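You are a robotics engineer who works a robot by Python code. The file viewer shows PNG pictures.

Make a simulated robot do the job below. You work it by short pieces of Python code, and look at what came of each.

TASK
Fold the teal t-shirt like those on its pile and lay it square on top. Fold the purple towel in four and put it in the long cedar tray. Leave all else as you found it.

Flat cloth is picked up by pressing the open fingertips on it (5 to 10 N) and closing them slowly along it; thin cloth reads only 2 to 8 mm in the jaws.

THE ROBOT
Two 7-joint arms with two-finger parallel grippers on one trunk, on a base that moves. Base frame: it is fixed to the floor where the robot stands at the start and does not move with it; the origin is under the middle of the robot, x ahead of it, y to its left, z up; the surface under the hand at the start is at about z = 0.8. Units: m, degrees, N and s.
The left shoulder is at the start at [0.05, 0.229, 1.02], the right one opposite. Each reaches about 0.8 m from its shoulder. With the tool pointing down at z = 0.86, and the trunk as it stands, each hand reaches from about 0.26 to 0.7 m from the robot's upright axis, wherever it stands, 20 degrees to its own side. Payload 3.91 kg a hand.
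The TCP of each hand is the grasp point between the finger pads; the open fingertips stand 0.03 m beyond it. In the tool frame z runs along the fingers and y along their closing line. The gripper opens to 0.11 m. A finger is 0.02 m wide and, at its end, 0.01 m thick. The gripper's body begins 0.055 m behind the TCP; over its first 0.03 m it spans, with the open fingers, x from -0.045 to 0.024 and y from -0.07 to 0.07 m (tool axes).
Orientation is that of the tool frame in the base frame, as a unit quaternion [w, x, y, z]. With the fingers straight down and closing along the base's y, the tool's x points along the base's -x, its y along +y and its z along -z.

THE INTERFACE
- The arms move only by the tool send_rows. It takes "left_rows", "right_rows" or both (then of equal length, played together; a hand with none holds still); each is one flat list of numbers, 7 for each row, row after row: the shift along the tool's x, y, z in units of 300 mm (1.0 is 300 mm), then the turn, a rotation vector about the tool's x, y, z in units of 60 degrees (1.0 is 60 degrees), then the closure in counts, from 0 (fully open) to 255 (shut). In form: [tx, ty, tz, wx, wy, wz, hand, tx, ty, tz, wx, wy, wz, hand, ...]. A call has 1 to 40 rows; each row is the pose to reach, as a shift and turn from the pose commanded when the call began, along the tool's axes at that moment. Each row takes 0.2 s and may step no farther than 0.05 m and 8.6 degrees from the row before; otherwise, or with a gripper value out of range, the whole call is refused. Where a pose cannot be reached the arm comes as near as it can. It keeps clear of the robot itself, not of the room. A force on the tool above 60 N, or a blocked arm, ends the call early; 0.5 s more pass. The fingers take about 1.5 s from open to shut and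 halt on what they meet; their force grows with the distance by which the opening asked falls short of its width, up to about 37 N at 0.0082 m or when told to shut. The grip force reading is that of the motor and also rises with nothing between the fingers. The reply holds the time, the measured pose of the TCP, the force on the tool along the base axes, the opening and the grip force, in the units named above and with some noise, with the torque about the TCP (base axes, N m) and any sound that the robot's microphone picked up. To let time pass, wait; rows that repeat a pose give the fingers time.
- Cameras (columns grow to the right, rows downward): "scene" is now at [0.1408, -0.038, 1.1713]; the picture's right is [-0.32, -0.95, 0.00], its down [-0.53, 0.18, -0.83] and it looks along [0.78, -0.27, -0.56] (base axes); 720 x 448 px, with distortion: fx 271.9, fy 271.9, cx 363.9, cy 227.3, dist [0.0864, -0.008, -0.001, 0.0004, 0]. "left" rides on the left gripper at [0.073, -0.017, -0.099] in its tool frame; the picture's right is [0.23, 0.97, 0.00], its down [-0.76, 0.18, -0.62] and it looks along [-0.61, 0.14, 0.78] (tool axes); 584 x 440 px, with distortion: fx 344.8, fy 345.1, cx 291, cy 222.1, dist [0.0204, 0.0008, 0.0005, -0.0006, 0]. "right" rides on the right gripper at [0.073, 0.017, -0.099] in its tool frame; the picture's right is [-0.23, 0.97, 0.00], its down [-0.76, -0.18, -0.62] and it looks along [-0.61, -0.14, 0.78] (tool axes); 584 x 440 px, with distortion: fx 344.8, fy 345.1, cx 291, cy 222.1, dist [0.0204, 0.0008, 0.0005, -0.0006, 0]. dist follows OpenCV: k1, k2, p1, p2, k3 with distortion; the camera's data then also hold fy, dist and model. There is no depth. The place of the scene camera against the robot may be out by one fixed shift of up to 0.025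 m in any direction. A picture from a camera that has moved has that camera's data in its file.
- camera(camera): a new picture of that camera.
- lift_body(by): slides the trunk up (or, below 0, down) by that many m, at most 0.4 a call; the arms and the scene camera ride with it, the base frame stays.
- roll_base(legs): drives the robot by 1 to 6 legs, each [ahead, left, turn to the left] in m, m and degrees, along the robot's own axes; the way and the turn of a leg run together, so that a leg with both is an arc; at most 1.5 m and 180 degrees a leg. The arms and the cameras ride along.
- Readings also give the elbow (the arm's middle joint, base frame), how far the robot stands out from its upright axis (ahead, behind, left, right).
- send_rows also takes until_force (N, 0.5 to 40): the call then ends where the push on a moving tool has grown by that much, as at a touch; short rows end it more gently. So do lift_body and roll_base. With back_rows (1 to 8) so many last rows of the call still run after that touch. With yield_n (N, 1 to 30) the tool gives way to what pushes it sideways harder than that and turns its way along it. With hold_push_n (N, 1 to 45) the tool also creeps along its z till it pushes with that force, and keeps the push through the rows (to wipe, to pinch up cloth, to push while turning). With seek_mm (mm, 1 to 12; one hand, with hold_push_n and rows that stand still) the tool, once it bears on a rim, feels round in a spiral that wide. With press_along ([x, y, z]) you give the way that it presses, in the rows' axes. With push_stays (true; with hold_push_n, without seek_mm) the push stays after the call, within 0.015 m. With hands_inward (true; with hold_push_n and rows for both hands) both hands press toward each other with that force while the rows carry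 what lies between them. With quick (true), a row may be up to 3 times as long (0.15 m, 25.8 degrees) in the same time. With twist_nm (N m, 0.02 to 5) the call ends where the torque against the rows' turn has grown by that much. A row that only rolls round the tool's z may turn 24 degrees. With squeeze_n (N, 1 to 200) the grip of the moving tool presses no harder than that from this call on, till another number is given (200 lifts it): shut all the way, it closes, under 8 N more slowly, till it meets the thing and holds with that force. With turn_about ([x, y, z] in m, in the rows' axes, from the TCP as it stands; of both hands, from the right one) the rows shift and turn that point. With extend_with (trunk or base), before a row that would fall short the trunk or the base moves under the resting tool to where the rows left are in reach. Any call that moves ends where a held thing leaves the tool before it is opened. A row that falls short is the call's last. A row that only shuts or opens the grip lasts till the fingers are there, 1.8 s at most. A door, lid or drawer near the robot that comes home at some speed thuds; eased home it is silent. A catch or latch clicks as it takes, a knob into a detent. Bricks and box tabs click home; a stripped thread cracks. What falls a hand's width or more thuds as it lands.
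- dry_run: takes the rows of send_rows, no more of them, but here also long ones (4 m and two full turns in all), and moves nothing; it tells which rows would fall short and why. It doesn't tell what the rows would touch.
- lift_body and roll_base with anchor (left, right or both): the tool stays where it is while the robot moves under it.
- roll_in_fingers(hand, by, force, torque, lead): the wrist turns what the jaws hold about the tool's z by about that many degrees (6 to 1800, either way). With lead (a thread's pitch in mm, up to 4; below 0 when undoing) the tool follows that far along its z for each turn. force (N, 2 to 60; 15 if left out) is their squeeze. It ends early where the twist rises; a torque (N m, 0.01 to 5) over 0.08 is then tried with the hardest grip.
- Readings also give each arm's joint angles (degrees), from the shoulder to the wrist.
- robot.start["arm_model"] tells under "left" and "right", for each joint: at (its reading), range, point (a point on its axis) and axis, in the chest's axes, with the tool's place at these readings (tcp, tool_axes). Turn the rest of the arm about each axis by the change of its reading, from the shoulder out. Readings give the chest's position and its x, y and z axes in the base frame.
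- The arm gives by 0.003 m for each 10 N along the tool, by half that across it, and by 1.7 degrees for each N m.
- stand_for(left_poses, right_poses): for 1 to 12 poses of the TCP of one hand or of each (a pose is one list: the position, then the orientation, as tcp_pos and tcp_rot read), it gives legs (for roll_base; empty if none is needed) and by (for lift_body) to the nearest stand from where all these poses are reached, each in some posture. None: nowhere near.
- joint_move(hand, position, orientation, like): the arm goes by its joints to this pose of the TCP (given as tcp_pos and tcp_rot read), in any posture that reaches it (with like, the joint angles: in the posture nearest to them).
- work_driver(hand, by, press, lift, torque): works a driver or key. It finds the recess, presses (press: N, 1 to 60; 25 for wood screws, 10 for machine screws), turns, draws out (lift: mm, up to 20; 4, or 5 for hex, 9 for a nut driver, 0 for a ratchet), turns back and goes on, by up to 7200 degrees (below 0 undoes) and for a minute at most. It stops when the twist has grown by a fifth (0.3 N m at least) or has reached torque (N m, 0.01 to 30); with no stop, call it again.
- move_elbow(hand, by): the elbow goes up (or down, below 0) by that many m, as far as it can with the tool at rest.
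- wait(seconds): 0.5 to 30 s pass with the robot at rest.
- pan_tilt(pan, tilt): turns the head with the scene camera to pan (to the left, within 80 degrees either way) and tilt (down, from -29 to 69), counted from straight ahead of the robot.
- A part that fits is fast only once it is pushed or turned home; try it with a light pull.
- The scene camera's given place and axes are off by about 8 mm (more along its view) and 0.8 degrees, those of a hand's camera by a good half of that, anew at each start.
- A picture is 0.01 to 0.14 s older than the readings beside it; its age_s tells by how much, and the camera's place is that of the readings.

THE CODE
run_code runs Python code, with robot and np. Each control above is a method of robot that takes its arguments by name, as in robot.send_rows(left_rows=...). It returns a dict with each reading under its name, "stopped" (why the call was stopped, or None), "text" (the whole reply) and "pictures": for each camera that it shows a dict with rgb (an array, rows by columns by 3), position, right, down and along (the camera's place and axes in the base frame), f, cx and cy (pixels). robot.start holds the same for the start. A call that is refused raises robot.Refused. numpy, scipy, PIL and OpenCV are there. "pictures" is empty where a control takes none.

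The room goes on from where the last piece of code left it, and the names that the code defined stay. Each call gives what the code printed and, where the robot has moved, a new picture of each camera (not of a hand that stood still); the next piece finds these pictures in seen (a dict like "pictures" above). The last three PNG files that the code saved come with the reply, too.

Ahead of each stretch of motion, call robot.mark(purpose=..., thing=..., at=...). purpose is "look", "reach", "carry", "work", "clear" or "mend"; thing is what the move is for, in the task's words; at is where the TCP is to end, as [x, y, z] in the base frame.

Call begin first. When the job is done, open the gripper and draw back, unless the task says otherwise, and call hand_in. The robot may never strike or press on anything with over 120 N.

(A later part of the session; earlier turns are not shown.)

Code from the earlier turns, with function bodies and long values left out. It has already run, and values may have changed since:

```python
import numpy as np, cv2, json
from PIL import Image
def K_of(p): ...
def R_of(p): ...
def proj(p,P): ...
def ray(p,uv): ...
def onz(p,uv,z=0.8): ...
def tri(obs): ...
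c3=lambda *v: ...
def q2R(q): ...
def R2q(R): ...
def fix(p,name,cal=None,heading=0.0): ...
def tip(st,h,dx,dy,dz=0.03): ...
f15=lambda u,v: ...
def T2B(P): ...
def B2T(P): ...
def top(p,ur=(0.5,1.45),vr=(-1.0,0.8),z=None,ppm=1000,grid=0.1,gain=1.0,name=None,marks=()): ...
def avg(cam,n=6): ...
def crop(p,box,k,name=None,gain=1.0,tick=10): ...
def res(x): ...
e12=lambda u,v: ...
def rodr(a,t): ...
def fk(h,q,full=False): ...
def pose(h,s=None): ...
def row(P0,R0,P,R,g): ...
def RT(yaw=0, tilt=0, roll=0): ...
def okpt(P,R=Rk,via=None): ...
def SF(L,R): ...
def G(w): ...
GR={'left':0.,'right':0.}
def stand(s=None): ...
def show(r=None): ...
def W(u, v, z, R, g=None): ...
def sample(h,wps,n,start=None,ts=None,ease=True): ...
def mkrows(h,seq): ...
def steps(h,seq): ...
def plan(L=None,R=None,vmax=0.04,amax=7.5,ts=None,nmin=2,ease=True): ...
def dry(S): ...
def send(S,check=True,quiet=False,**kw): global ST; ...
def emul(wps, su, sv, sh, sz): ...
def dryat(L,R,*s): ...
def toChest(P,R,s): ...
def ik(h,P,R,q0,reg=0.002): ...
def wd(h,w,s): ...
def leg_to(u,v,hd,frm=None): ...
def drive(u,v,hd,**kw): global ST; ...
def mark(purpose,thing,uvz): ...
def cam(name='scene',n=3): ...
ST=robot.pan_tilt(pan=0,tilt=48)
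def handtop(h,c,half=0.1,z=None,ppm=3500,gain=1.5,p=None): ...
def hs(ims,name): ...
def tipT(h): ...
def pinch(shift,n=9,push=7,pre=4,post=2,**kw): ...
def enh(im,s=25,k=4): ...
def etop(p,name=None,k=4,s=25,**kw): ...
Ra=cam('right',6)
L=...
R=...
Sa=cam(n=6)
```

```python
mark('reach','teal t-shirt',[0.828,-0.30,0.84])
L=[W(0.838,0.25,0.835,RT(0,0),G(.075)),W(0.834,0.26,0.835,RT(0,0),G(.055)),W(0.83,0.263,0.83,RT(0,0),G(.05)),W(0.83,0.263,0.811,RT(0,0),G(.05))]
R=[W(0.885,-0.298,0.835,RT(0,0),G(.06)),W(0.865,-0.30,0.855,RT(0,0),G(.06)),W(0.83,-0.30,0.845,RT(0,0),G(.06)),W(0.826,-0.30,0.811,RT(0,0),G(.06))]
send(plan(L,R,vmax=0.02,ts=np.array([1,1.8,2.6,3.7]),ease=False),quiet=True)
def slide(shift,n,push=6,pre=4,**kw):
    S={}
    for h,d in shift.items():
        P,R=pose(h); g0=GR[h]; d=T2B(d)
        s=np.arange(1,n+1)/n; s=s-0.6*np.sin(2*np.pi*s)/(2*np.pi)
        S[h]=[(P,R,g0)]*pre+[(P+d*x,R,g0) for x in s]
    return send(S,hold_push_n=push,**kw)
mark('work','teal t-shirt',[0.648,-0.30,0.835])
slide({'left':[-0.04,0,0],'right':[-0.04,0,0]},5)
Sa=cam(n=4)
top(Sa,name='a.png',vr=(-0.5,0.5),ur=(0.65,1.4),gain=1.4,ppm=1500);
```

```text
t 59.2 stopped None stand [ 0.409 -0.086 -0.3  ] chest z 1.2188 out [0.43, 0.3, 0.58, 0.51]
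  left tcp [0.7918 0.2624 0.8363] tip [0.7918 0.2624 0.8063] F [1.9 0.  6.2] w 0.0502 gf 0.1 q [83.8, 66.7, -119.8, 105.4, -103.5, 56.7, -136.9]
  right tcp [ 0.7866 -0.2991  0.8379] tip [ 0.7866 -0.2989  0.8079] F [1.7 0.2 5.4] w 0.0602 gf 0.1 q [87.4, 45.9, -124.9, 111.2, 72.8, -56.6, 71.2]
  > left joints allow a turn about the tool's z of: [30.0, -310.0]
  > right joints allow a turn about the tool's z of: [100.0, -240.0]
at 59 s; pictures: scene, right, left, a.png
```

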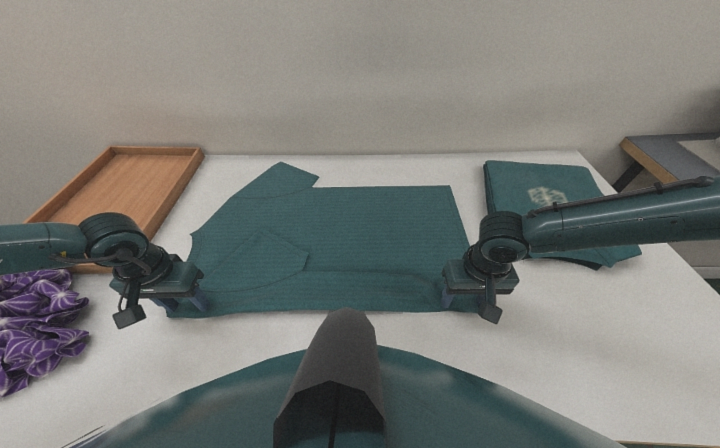

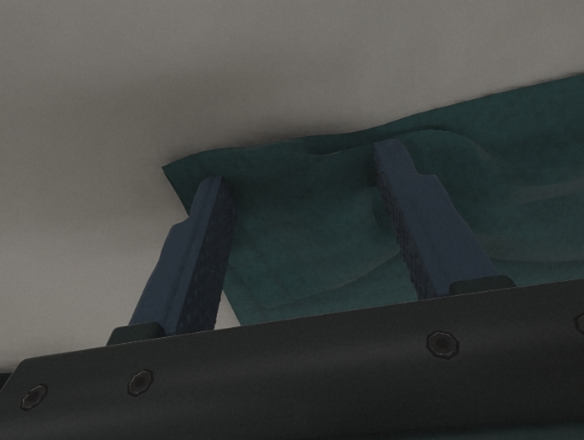

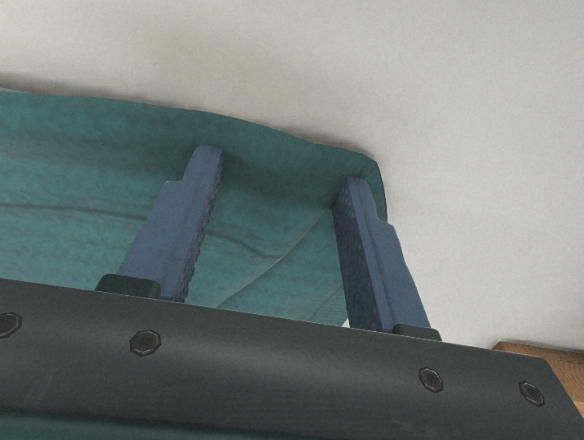

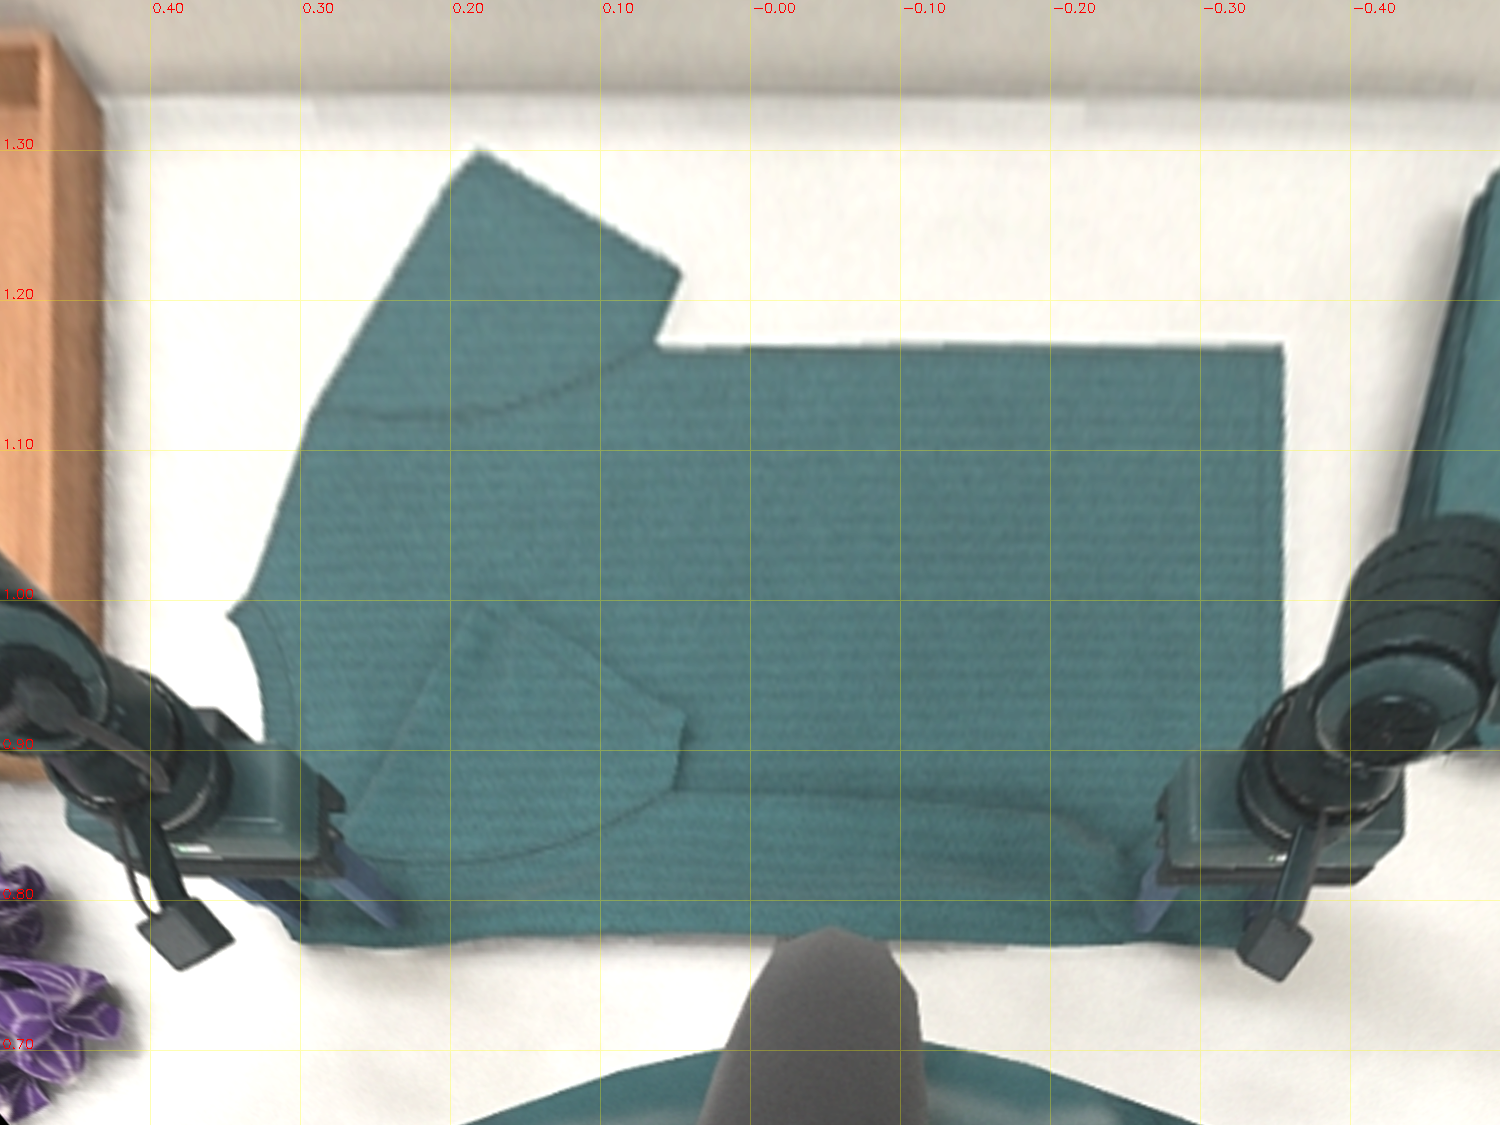

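```python
slide({'left':[-0.145,0,0],'right':[-0.14,0,0]},9,pre=0)
mark('reach','teal t-shirt',[1.02,-0.32,0.86])
L=[W(0.665,0.26,0.845,RT(0,0)),W(0.85,0.225,0.89,RT(0,5)),W(1.05,0.185,0.87,RT(0,15)),W(1.125,0.175,0.835,RT(0,22),G(.045))]
R=[W(0.665,-0.30,0.845,RT(0,0)),W(0.82,-0.31,0.88,RT(0,0)),W(0.96,-0.32,0.87,RT(0,0),G(.045)),W(1.01,-0.325,0.835,RT(0,0),G(.045))]
S=plan(L,R,vmax=0.042); print(dry(S))
send(S)
Sa=cam(n=4)
top(Sa,name='a.png',vr=(-0.5,0.5),ur=(0.55,1.3),gain=1.4,ppm=1500);
hs([handtop('left',(1.15,0.17),gain=1.2),handtop('right',(1.03,-0.32),gain=1.9)],'b.png')
```

```text
t 61.7 stopped None stand [ 0.409 -0.086 -0.3  ] chest z 1.2188 out [0.31, 0.3, 0.6, 0.54]
  left tcp [0.6461 0.263  0.8353] tip [0.6461 0.263  0.8053] F [ 1.8 -0.3  5.6] w 0.0502 gf 0.0 q [76.9, 87.2, -123.9, 130.0, -125.1, 56.4, -126.5]
  right tcp [ 0.647  -0.299   0.8379] tip [ 0.6471 -0.2989  0.8079] F [1.8 0.3 5.7] w 0.0602 gf 0.0 q [79.4, 55.6, -129.2, 135.8, 47.6, -63.6, 93.0]
  > left joints allow a turn about the tool's z of: [40.0, -290.0]
  > right joints allow a turn about the tool's z of: [90.0, -270.0]
every row is in reach
t 66.6 stopped None stand [ 0.409 -0.086 -0.3  ] chest z 1.2175 out [0.72, 0.3, 0.33, 0.4]
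  left tcp [1.1113 0.1747 0.858 ] tip [1.1226 0.1749 0.8302] F [-0.4  0.2  0.3] w 0.0442 gf 0.0 q [73.4, 11.8, -96.2, 18.1, -89.5, 49.8, -171.8]
  right tcp [ 1.0087 -0.3251  0.8607] tip [ 1.0084 -0.3251  0.8307] F [-0.2 -0.2 -0.1] w 0.0447 gf 0.0 q [79.5, 23.5, -106.2, 47.8, 96.8, -69.0, 24.5]
  > left joints allow a turn about the tool's z of: [0.0, -350.0]
  > right joints allow a turn about the tool's z of: [150.0, -190.0]
at 67 s; pictures: scene, right, left, a.png, b.png
```

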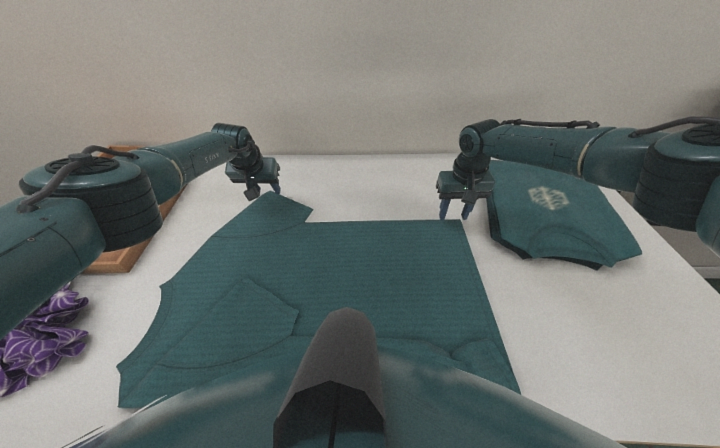

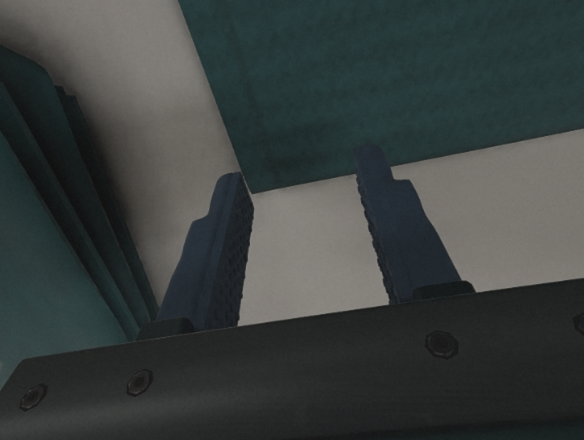

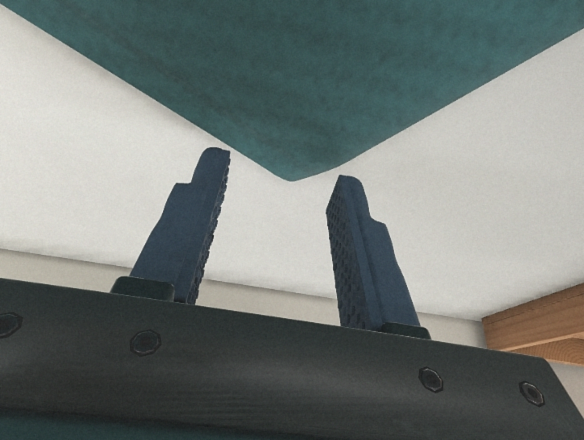

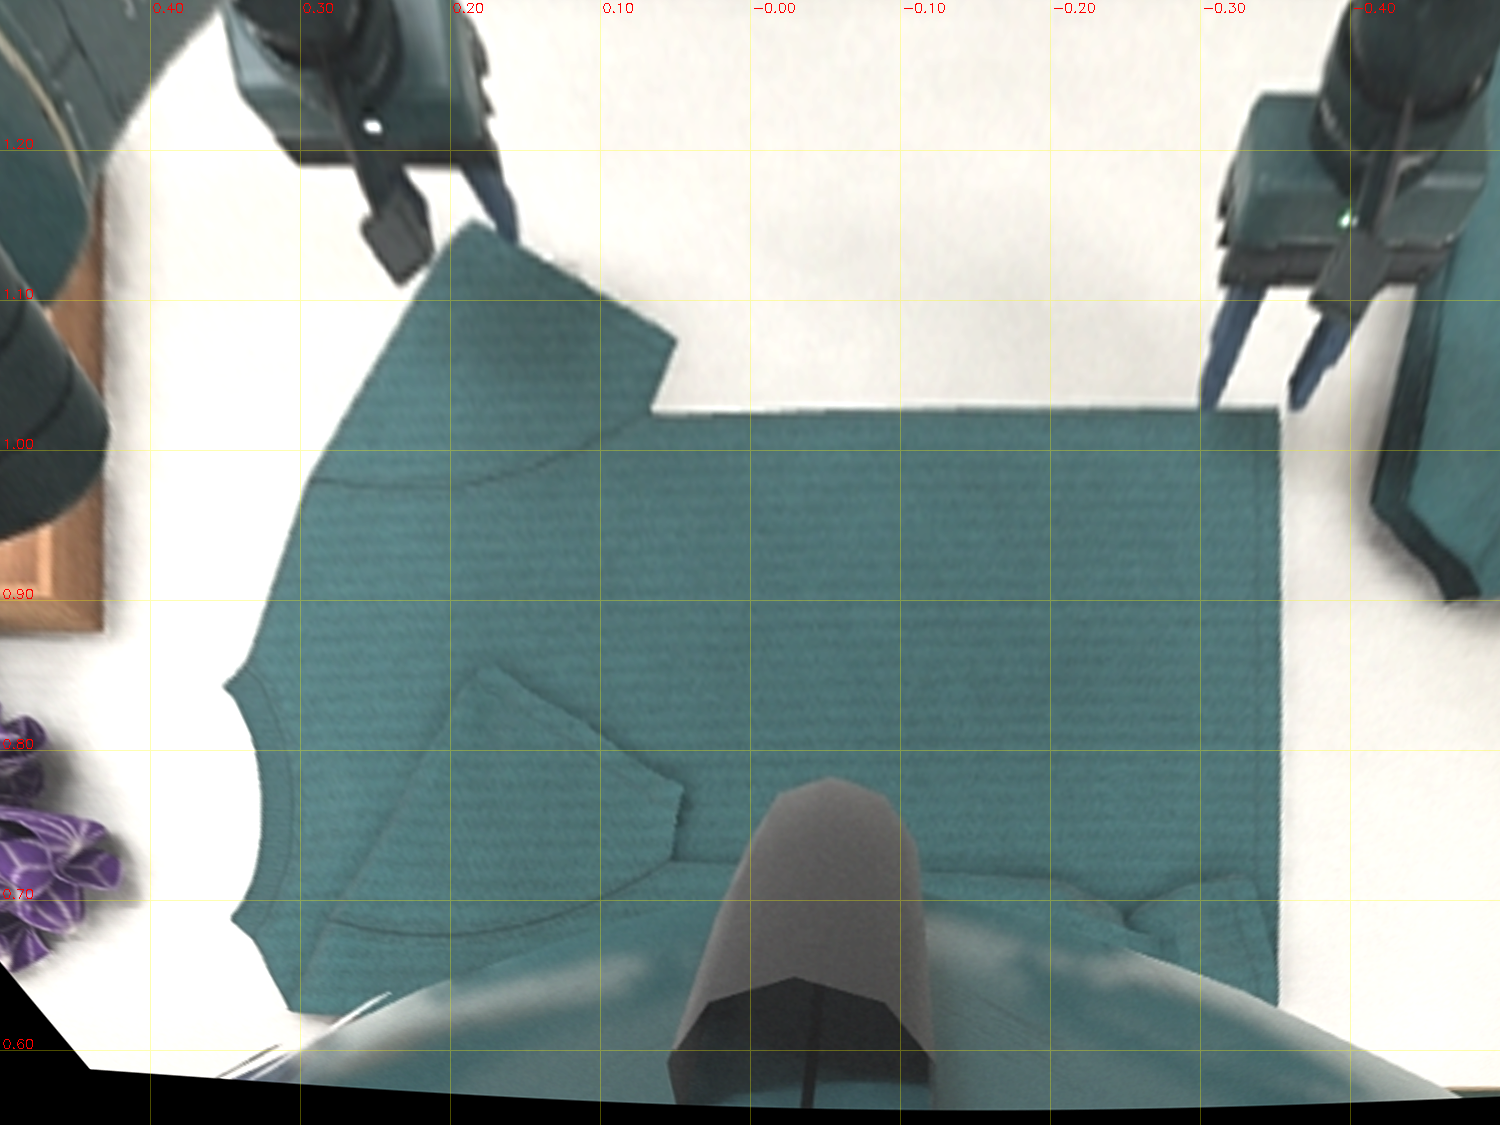

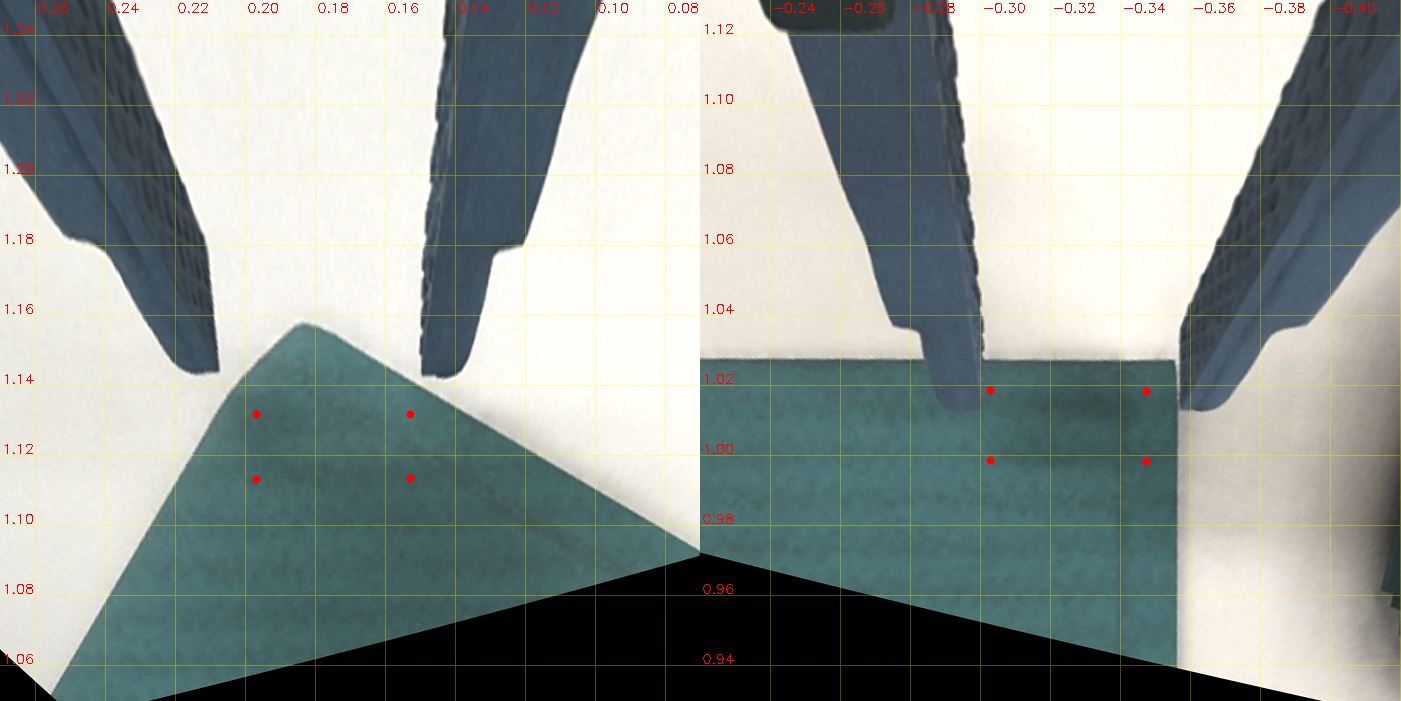

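```python
send(plan([W(1.129,0.177,0.813,RT(0,33))],[W(1.017,-0.325,0.808,RT(0,0))],vmax=0.012,amax=5))
mark('work','teal t-shirt',[0.83,-0.31,0.85])
pinch({'left':[0,0,0],'right':[0,0.014,0]})
assert ST['left_width']>0.0015 and ST['right_width']>0.0015
hs([cam('left',1)['rgb'],cam('right',1)['rgb']],'b.png')
L=[W(1.09,0.177,0.858,RT(0,30)),W(1.0,0.176,0.93,RT(0,28)),W(0.925,0.175,0.94,RT(0,31)),W(0.855,0.175,0.918,RT(0,35)),W(0.803,0.175,0.875,RT(0,39)),W(0.775,0.175,0.837,RT(0,42))]
R=[W(0.998,-0.311,0.835,RT(0,4)),W(0.95,-0.311,0.868,RT(0,15)),W(0.915,-0.311,0.873,RT(0,24)),W(0.884,-0.312,0.862,RT(0,32)),W(0.862,-0.313,0.846,RT(0,38)),W(0.85,-0.314,0.829,RT(0,42))]
send(plan(L,R,vmax=0.03,ts=np.array([.7,1.8,2.6,3.4,4.1,4.7])))
Sa=cam(n=4)
top(Sa,name='a.png',vr=(-0.5,0.5),ur=(0.55,1.3),gain=1.4,ppm=1500);
```

```text
t 67.9 stopped None stand [ 0.409 -0.086 -0.3  ] chest z 1.2175 out [0.72, 0.3, 0.38, 0.38]
  left tcp [1.1137 0.1773 0.8375] tip [1.1299 0.1772 0.8123] F [-0.5  0.5  0.6] w 0.0442 gf 0.1 q [71.7, 20.5, -101.9, 35.2, -99.3, 34.4, -154.8]
  right tcp [ 1.0172 -0.3254  0.8375] tip [ 1.0173 -0.3254  0.8075] F [ 0.1  0.  -0.1] w 0.0447 gf 0.1 q [76.1, 19.9, -105.2, 39.9, 96.7, -67.2, 20.5]
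  > left joints allow a turn about the tool's z of: [10.0, -330.0]
  > right joints allow a turn about the tool's z of: [150.0, -190.0]
t 71.1 stopped None stand [ 0.409 -0.086 -0.3  ] chest z 1.2179 out [0.73, 0.3, 0.36, 0.37]
  left tcp [1.1187 0.1767 0.8364] tip [1.1351 0.1767 0.8113] F [-0.4 -0.5  7.1] w 0.0043 gf 8.5 q [70.8, 18.0, -100.6, 30.3, -97.4, 34.2, -158.7]
  right tcp [ 1.0176 -0.3121  0.8337] tip [ 1.0179 -0.3122  0.8037] F [-1.1 -1.7  7.8] w 0.0061 gf 4.5 q [75.4, 18.0, -104.6, 38.7, 95.9, -66.8, 21.4]
  > left joints allow a turn about the tool's z of: [10.0, -330.0]
  > right joints allow a turn about the tool's z of: [150.0, -190.0]
DRY: left hand would fall short: row 19, 20, 21, 22, 23, 24, 25 (row 19: joint 5 at its end (1 is at the shoulder); short by 0.004 m and 0.0 degrees; another posture of the arm reaches the last pose; with extend_with the robot looks for a place from which the rows are in reach)
Traceback (most recent call last):
  File "code35", line 9, in <module>
    send(plan(L,R,vmax=0.03,ts=np.array([.7,1.8,2.6,3.4,4.1,4.7])))
    ~~~~^^^^^^^^^^^^^^^^^^^^^^^^^^^^^^^^^^^^^^^^^^^^^^^^^^^^^^^^^^^
  File "code17", line 53, in send
    if 'every row' not in t: print('DRY:',t); raise Exception('dry run falls short')
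                                              ^^^^^^^^^^^^^^^^^^^^^^^^^^^^^^^^^^^^^^
Exception: dry run falls short
at 71 s; pictures: scene, right, left, b.png
```

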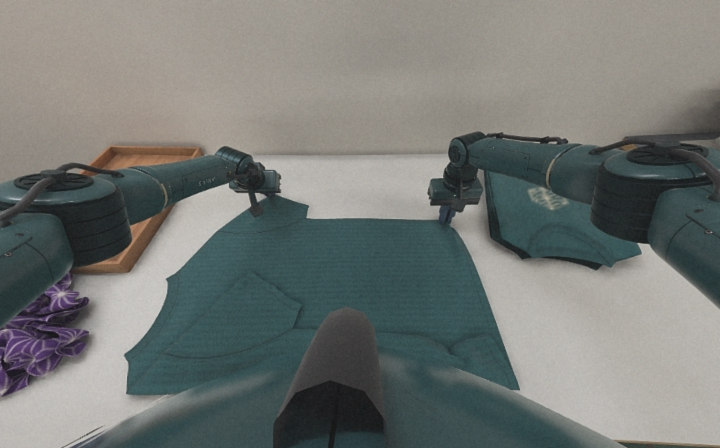

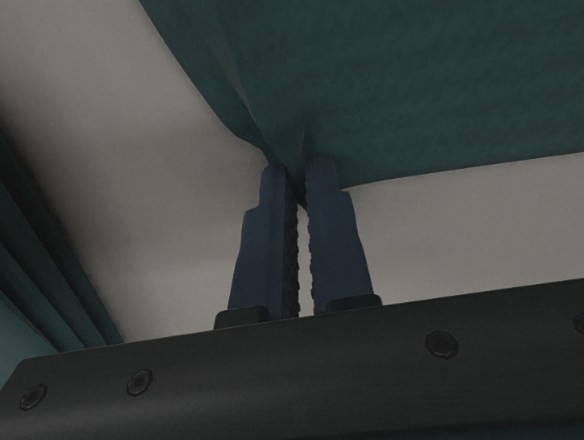

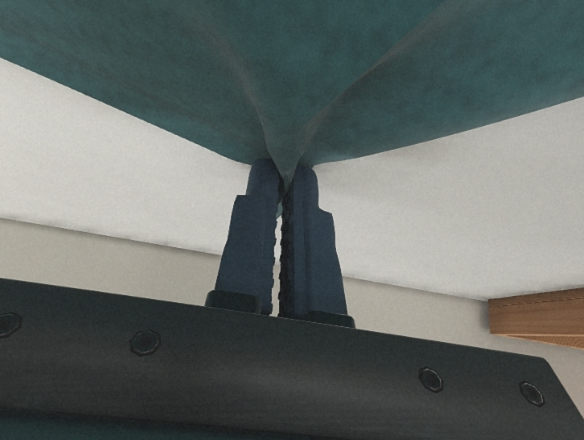

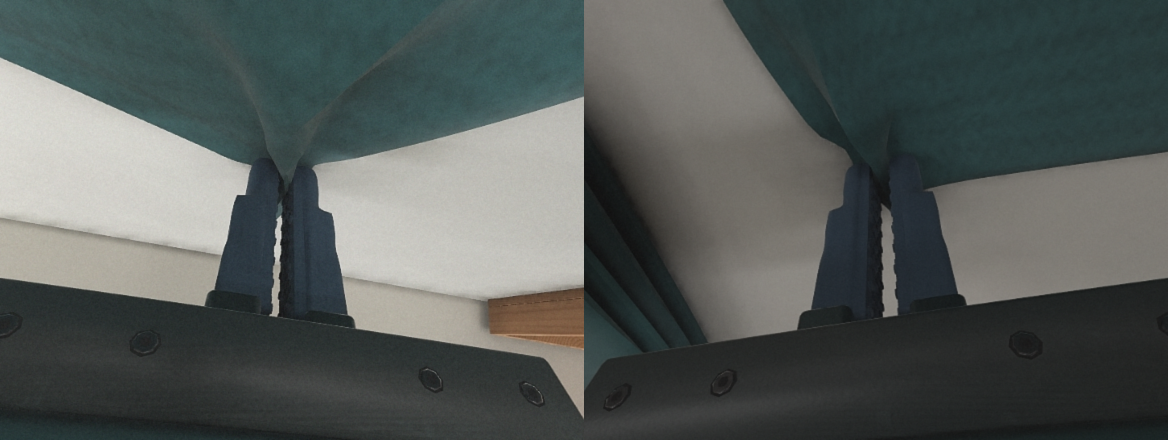

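```python
Sa=cam(n=4)
top(Sa,name='a.png',vr=(-0.5,0.5),ur=(0.55,1.3),gain=1.4,ppm=1500);
for tl in (34,30,25,20,15):
    L=[W(1.09,0.177,0.858,RT(0,30)),W(1.0,0.176,0.93,RT(0,20)),W(0.925,0.175,0.94,RT(0,18)),W(0.855,0.175,0.918,RT(0,tl-5)),W(0.803,0.175,0.875,RT(0,tl-2)),W(0.765,0.175,0.83,RT(0,tl))]
    print(tl,dry(plan(L,R,vmax=0.03,ts=np.array([.7,1.8,2.6,3.4,4.1,4.7]))))
```

```text
34 left hand would fall short: row 23, 24, 25 (row 23: joint 5 at its end (1 is at the shoulder); short by 0.009 m and 0.0 degrees; another posture of the arm reaches the last pose; with extend_with the robot looks for a place from which the rows are in reach)
30 every row is in reach
25 every row is in reach
20 every row is in reach
15 every row is in reach
at 71 s; pictures: scene, a.png
```

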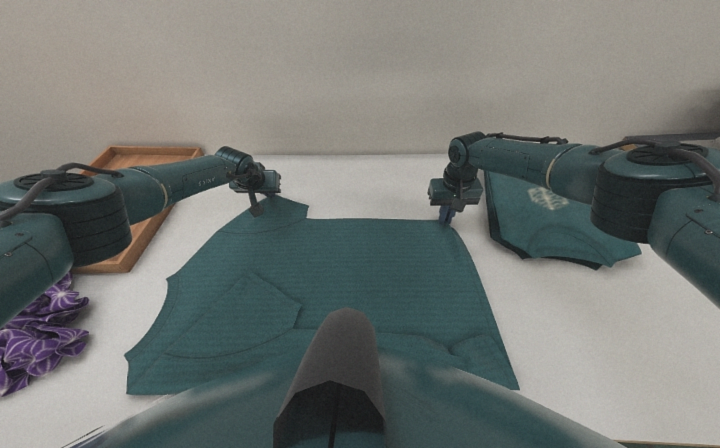

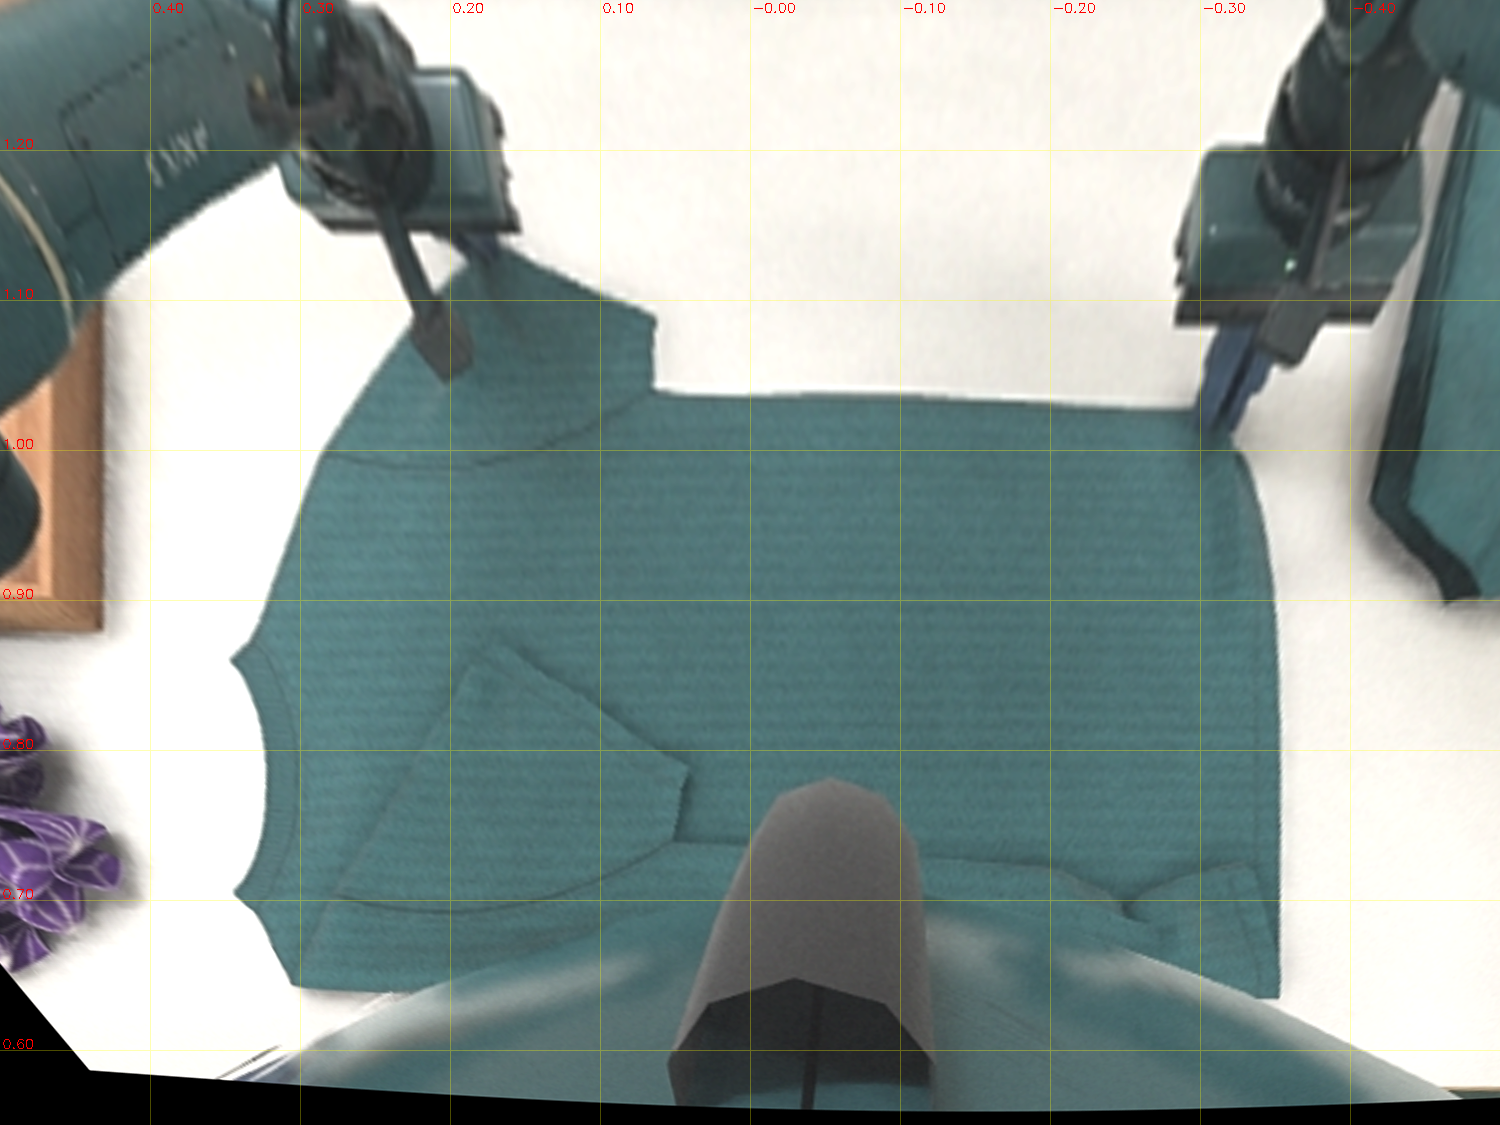

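```python
ST=robot.wait(seconds=0.5); show()
L=[W(1.095,0.177,0.858,RT(0,28)),W(1.01,0.176,0.927,RT(0,20)),W(0.94,0.175,0.936,RT(0,19)),W(0.872,0.175,0.914,RT(0,24)),W(0.826,0.175,0.874,RT(0,28)),W(0.80,0.175,0.836,RT(0,30))]
R=[W(0.999,-0.311,0.835,RT(0,4)),W(0.955,-0.311,0.867,RT(0,15)),W(0.92,-0.311,0.871,RT(0,24)),W(0.89,-0.312,0.861,RT(0,32)),W(0.868,-0.313,0.845,RT(0,38)),W(0.856,-0.314,0.828,RT(0,42))]
if ST['left_grasp_force']>15 and ST['right_grasp_force']>15:
    send(plan(L,R,vmax=0.03,ts=np.array([.7,1.8,2.6,3.4,4.1,4.7])))
    Sa=cam(n=4)
    top(Sa,name='a.png',vr=(-0.5,0.5),ur=(0.55,1.3),gain=1.4,ppm=1500);
```

```text
t 71.6 stopped None stand [ 0.409 -0.086 -0.3  ] chest z 1.2179 out [0.73, 0.3, 0.36, 0.37]
  left tcp [1.1187 0.1767 0.8364] tip [1.1351 0.1766 0.8113] F [-0.3 -0.3  7.2] w 0.0043 gf 8.6 q [70.8, 18.0, -100.6, 30.3, -97.4, 34.1, -158.6]
  right tcp [ 1.0176 -0.3122  0.8337] tip [ 1.0179 -0.3123  0.8037] F [-1.  -1.4  8.3] w 0.0061 gf 3.9 q [75.3, 18.0, -104.6, 38.7, 95.9, -66.9, 21.4]
at 72 s; pictures: scene
```

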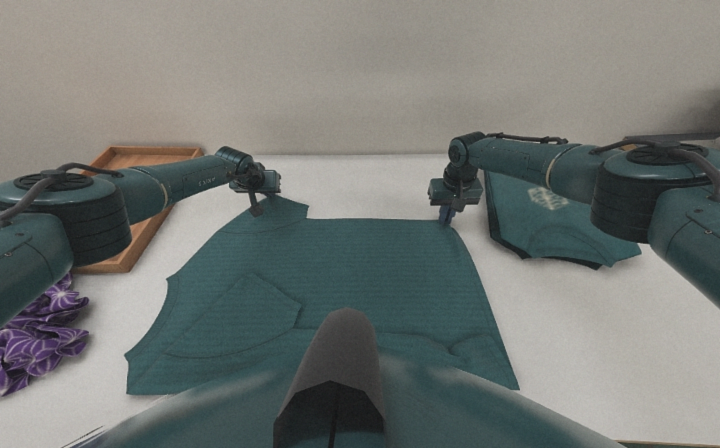

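```python
def hold(hands,g,n=2,**kw):
    return send({h:[(*pose(h),g)]*n for h in hands},check=False,**kw)
hold(('left','right'),255,1)
if ST['left_grasp_force']>15 and ST['right_grasp_force']>15:
    send(plan(L,R,vmax=0.03,ts=np.array([.7,1.8,2.6,3.4,4.1,4.7])))
    Sa=cam(n=4)
    top(Sa,name='a.png',vr=(-0.5,0.5),ur=(0.55,1.3),gain=1.4,ppm=1500);
```

```text
t 71.9 stopped None stand [ 0.409 -0.086 -0.3  ] chest z 1.2178 out [0.73, 0.3, 0.36, 0.37]
  left tcp [1.1187 0.1767 0.8364] tip [1.1351 0.1767 0.8113] F [-0.4 -0.2  7.2] w 0.0043 gf 8.6 q [70.8, 18.0, -100.6, 30.3, -97.4, 34.2, -158.6]
  right tcp [ 1.0176 -0.3121  0.8337] tip [ 1.0179 -0.3122  0.8037] F [-1.  -1.6  8.3] w 0.0061 gf 3.7 q [75.3, 18.0, -104.6, 38.7, 95.9, -66.9, 21.4]
  > left joints allow a turn about the tool's z of: [10.0, -330.0]
  > right joints allow a turn about the tool's z of: [150.0, -190.0]
at 72 s; pictures: scene
```

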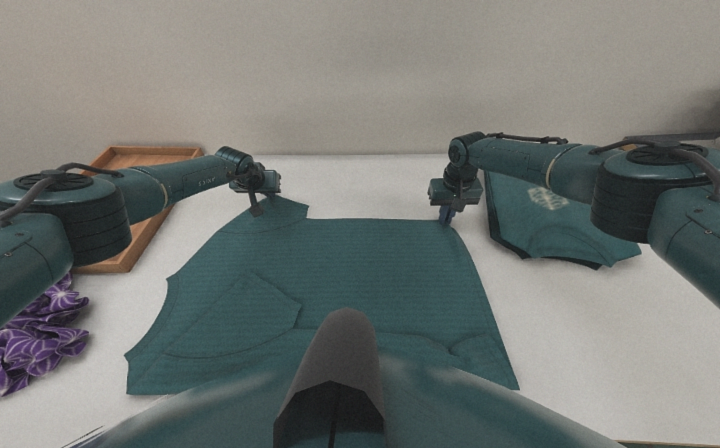

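```python
send({h:[(*pose(h),G(.010)),(*pose(h),255)] for h in('left','right')},check=False)
if ST['left_grasp_force']>15 and ST['right_grasp_force']>15:
    send(plan(L,R,vmax=0.03,ts=np.array([.7,1.8,2.6,3.4,4.1,4.7])))
    Sa=cam(n=4)
    top(Sa,name='a.png',vr=(-0.5,0.5),ur=(0.55,1.3),gain=1.4,ppm=1500);
```

```text
t 83.1 stopped None stand [ 0.409 -0.086 -0.3  ] chest z 1.2176 out [0.73, 0.3, 0.37, 0.37]
  left tcp [1.1195 0.1765 0.8367] tip [1.1359 0.1764 0.8116] F [-0.5 -0.2  2.1] w 0.0039 gf 13.0 q [71.0, 18.3, -100.7, 30.8, -97.6, 34.0, -158.2]
  right tcp [ 1.0192 -0.3117  0.8343] tip [ 1.0195 -0.3117  0.8043] F [-0.   0.4  2.2] w 0.0034 gf 37.2 q [75.4, 18.0, -104.3, 38.6, 95.8, -67.0, 21.2]
  > left joints allow a turn about the tool's z of: [10.0, -330.0]
  > right joints allow a turn about the tool's z of: [150.0, -190.0]
at 83 s; pictures: scene
```

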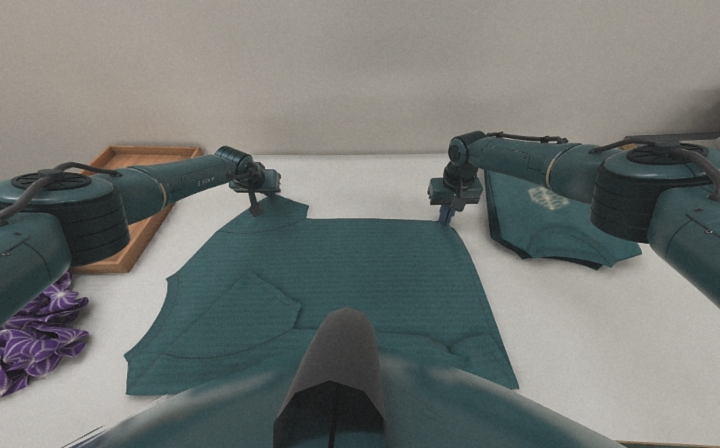

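```python
show()
mark('work','teal t-shirt',[0.785,0.175,0.862])
L=[W(1.095,0.177,0.858,RT(0,28)),W(1.01,0.176,0.927,RT(0,20)),W(0.94,0.175,0.936,RT(0,19)),W(0.872,0.175,0.914,RT(0,24)),W(0.826,0.175,0.874,RT(0,28)),W(0.80,0.175,0.836,RT(0,30))]
R=[W(0.999,-0.311,0.835,RT(0,4)),W(0.955,-0.311,0.867,RT(0,15)),W(0.92,-0.311,0.871,RT(0,24)),W(0.89,-0.312,0.861,RT(0,32)),W(0.868,-0.313,0.845,RT(0,38)),W(0.856,-0.314,0.828,RT(0,42))]
send(plan(L,R,vmax=0.03,ts=np.array([.7,1.8,2.6,3.4,4.1,4.7])))
Sa=cam(n=4)
top(Sa,name='a.png',vr=(-0.5,0.5),ur=(0.55,1.3),gain=1.4,ppm=1500);
```

```text
t 83.1 stopped None stand [ 0.409 -0.086 -0.3  ] chest z 1.2176 out [0.73, 0.3, 0.37, 0.37]
  left tcp [1.1195 0.1765 0.8367] tip [1.1359 0.1764 0.8116] F [-0.5 -0.2  2.1] w 0.0039 gf 13.0 q [71.0, 18.3, -100.7, 30.8, -97.6, 34.0, -158.2]
  right tcp [ 1.0192 -0.3117  0.8343] tip [ 1.0195 -0.3117  0.8043] F [-0.   0.4  2.2] w 0.0034 gf 37.2 q [75.4, 18.0, -104.3, 38.6, 95.8, -67.0, 21.2]
  > left joints allow a turn about the tool's z of: [10.0, -330.0]
  > right joints allow a turn about the tool's z of: [150.0, -190.0]
t 88.1 stopped None stand [ 0.409 -0.086 -0.3  ] chest z 1.2175 out [0.45, 0.3, 0.57, 0.54]
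  left tcp [0.784  0.1767 0.8606] tip [0.7987 0.1767 0.8344] F [-0.2  0.2  0.5] w 0.0039 gf 13.0 q [74.5, 67.0, -117.3, 128.5, -156.7, 57.7, -92.2]
  right tcp [ 0.834  -0.3128  0.8462] tip [ 0.8539 -0.3129  0.8238] F [-1.2  0.2  1.5] w 0.0034 gf 36.9 q [69.7, 55.1, -116.8, 120.7, 6.3, -61.5, 102.0]
  > left joints allow a turn about the tool's z of: [90.0, -330.0]
  > right joints allow a turn about the tool's z of: [170.0, -290.0]
at 88 s; pictures: scene, right, left, a.png
```

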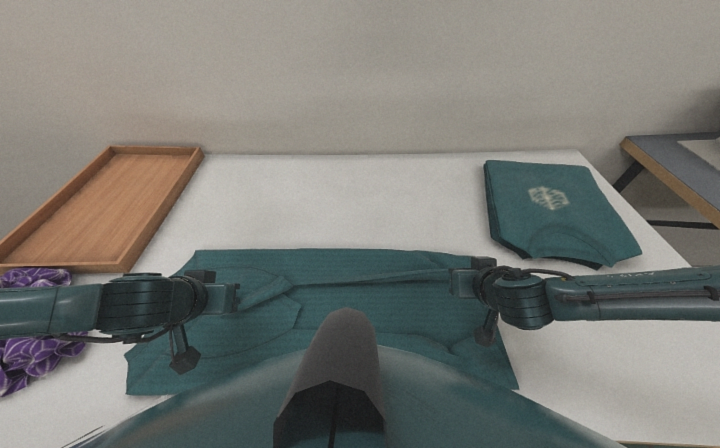

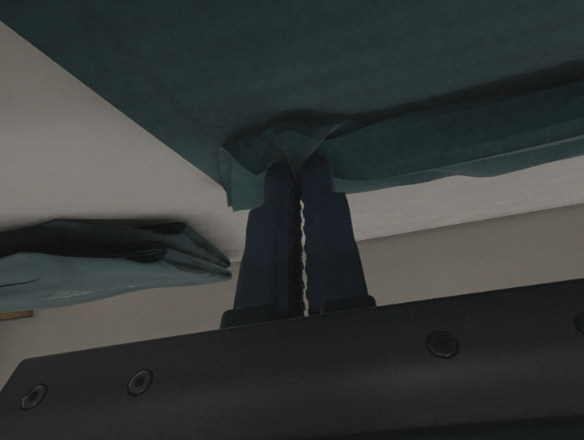

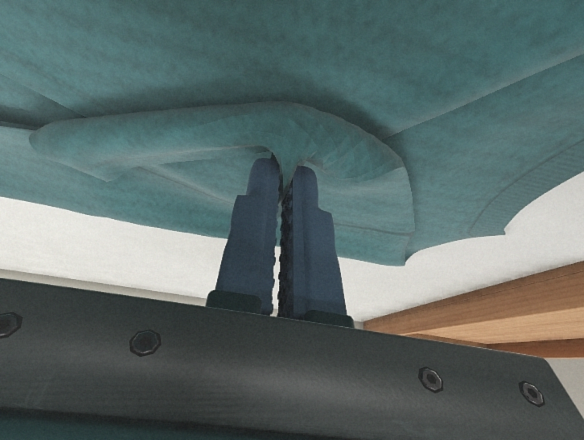

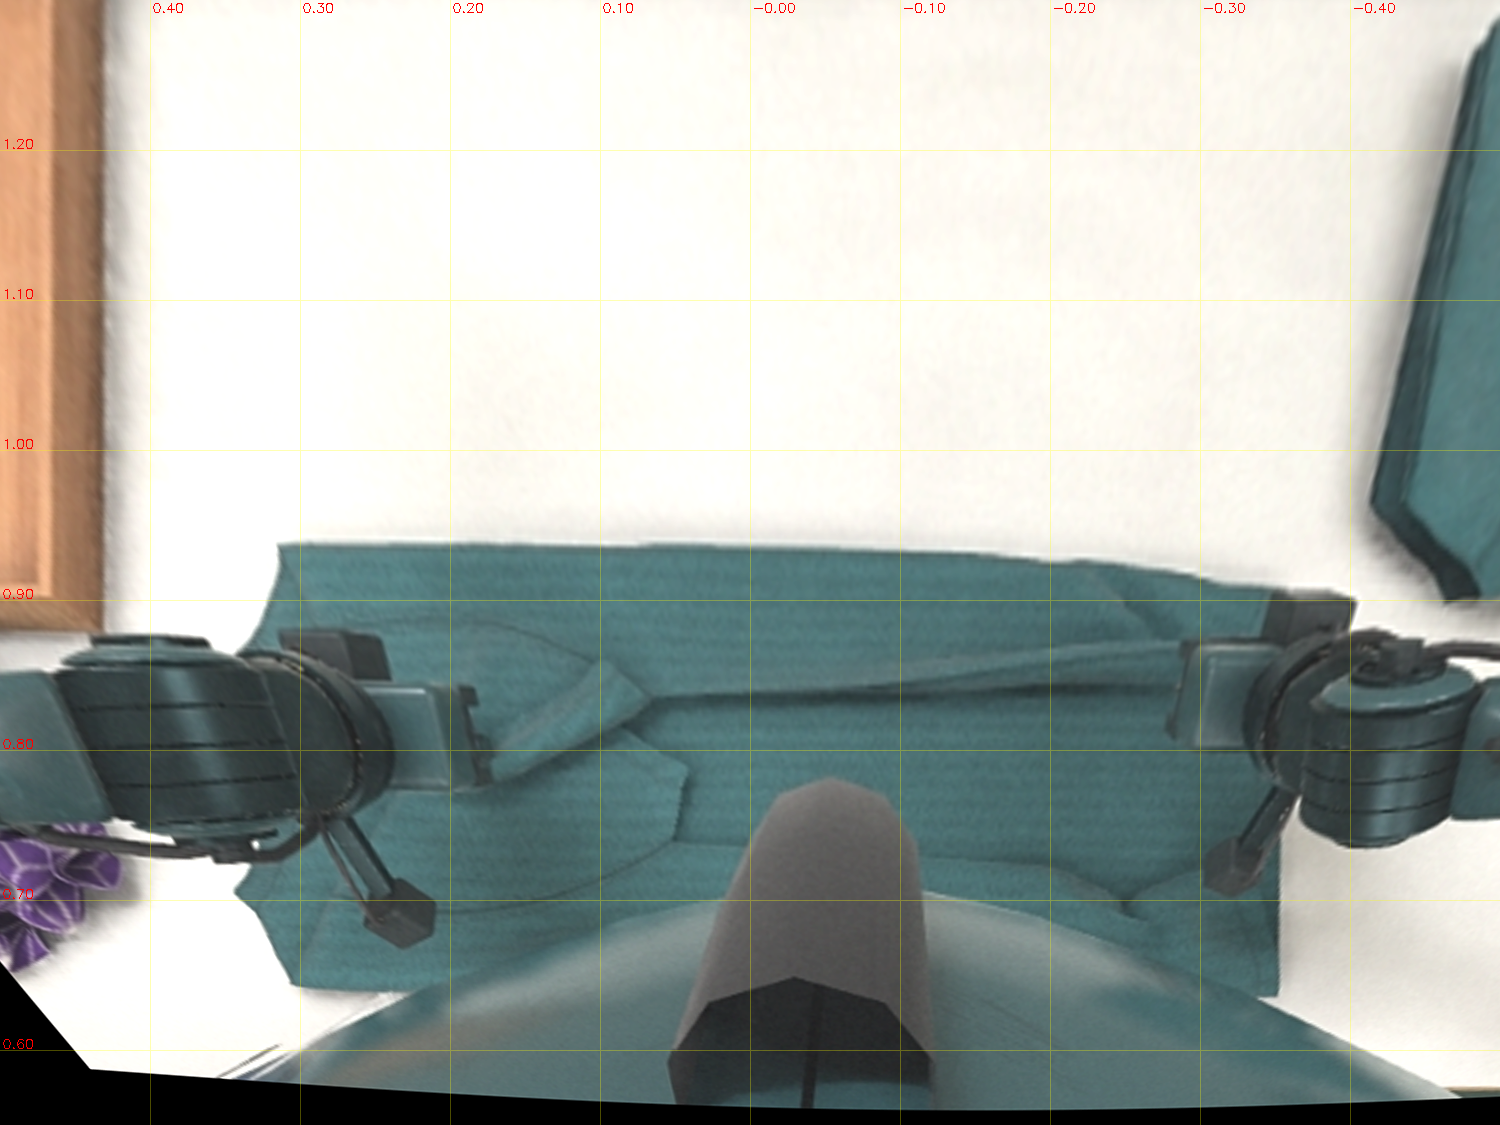

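```python
mark('clear','teal t-shirt',[0.86,0.16,0.89])
L=[W(0.779,0.175,0.83,RT(0,26),255),W(0.779,0.175,0.83,RT(0,26),G(.04)),W(0.80,0.172,0.868,RT(0,15),G(.05)),W(0.862,0.16,0.862,RT(0,0),G(.05))]
R=[W(0.851,-0.314,0.823,RT(0,42),255),W(0.851,-0.318,0.823,RT(0,42),G(.035)),W(0.868,-0.318,0.858,RT(0,25),G(.04)),W(0.905,-0.315,0.862,RT(0,5),G(.04))]
send(plan(L,R,vmax=0.03,ts=np.array([.8,1.8,2.9,4]),ease=False,nmin=15))
Sa=cam(n=6)
top(Sa,name='a.png',vr=(-0.5,0.5),ur=(0.55,1.1),gain=1.4,ppm=1500);
hs([handtop('left',(0.86,0.17),gain=1.3,z=0.81),handtop('right',(0.90,-0.30),gain=2.2,z=0.81)],'b.png')
```

```text
t 92.2 stopped None stand [ 0.409 -0.086 -0.3  ] chest z 1.2172 out [0.53, 0.3, 0.52, 0.5]
  left tcp [0.8612 0.1603 0.892 ] tip [0.8613 0.1602 0.862 ] F [-0.1 -0.   0.3] w 0.0505 gf 0.0 q [87.1, 49.7, -111.1, 100.0, -96.2, 67.2, -128.3]
  right tcp [ 0.9027 -0.3153  0.8922] tip [ 0.9053 -0.3152  0.8623] F [-0.3  0.   0. ] w 0.0386 gf 0.0 q [88.5, 43.6, -112.9, 93.9, 82.7, -63.0, 53.0]
  > left joints allow a turn about the tool's z of: [40.0, -300.0]
  > right joints allow a turn about the tool's z of: [120.0, -220.0]
at 92 s; pictures: scene, right, left, a.png, b.png
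```

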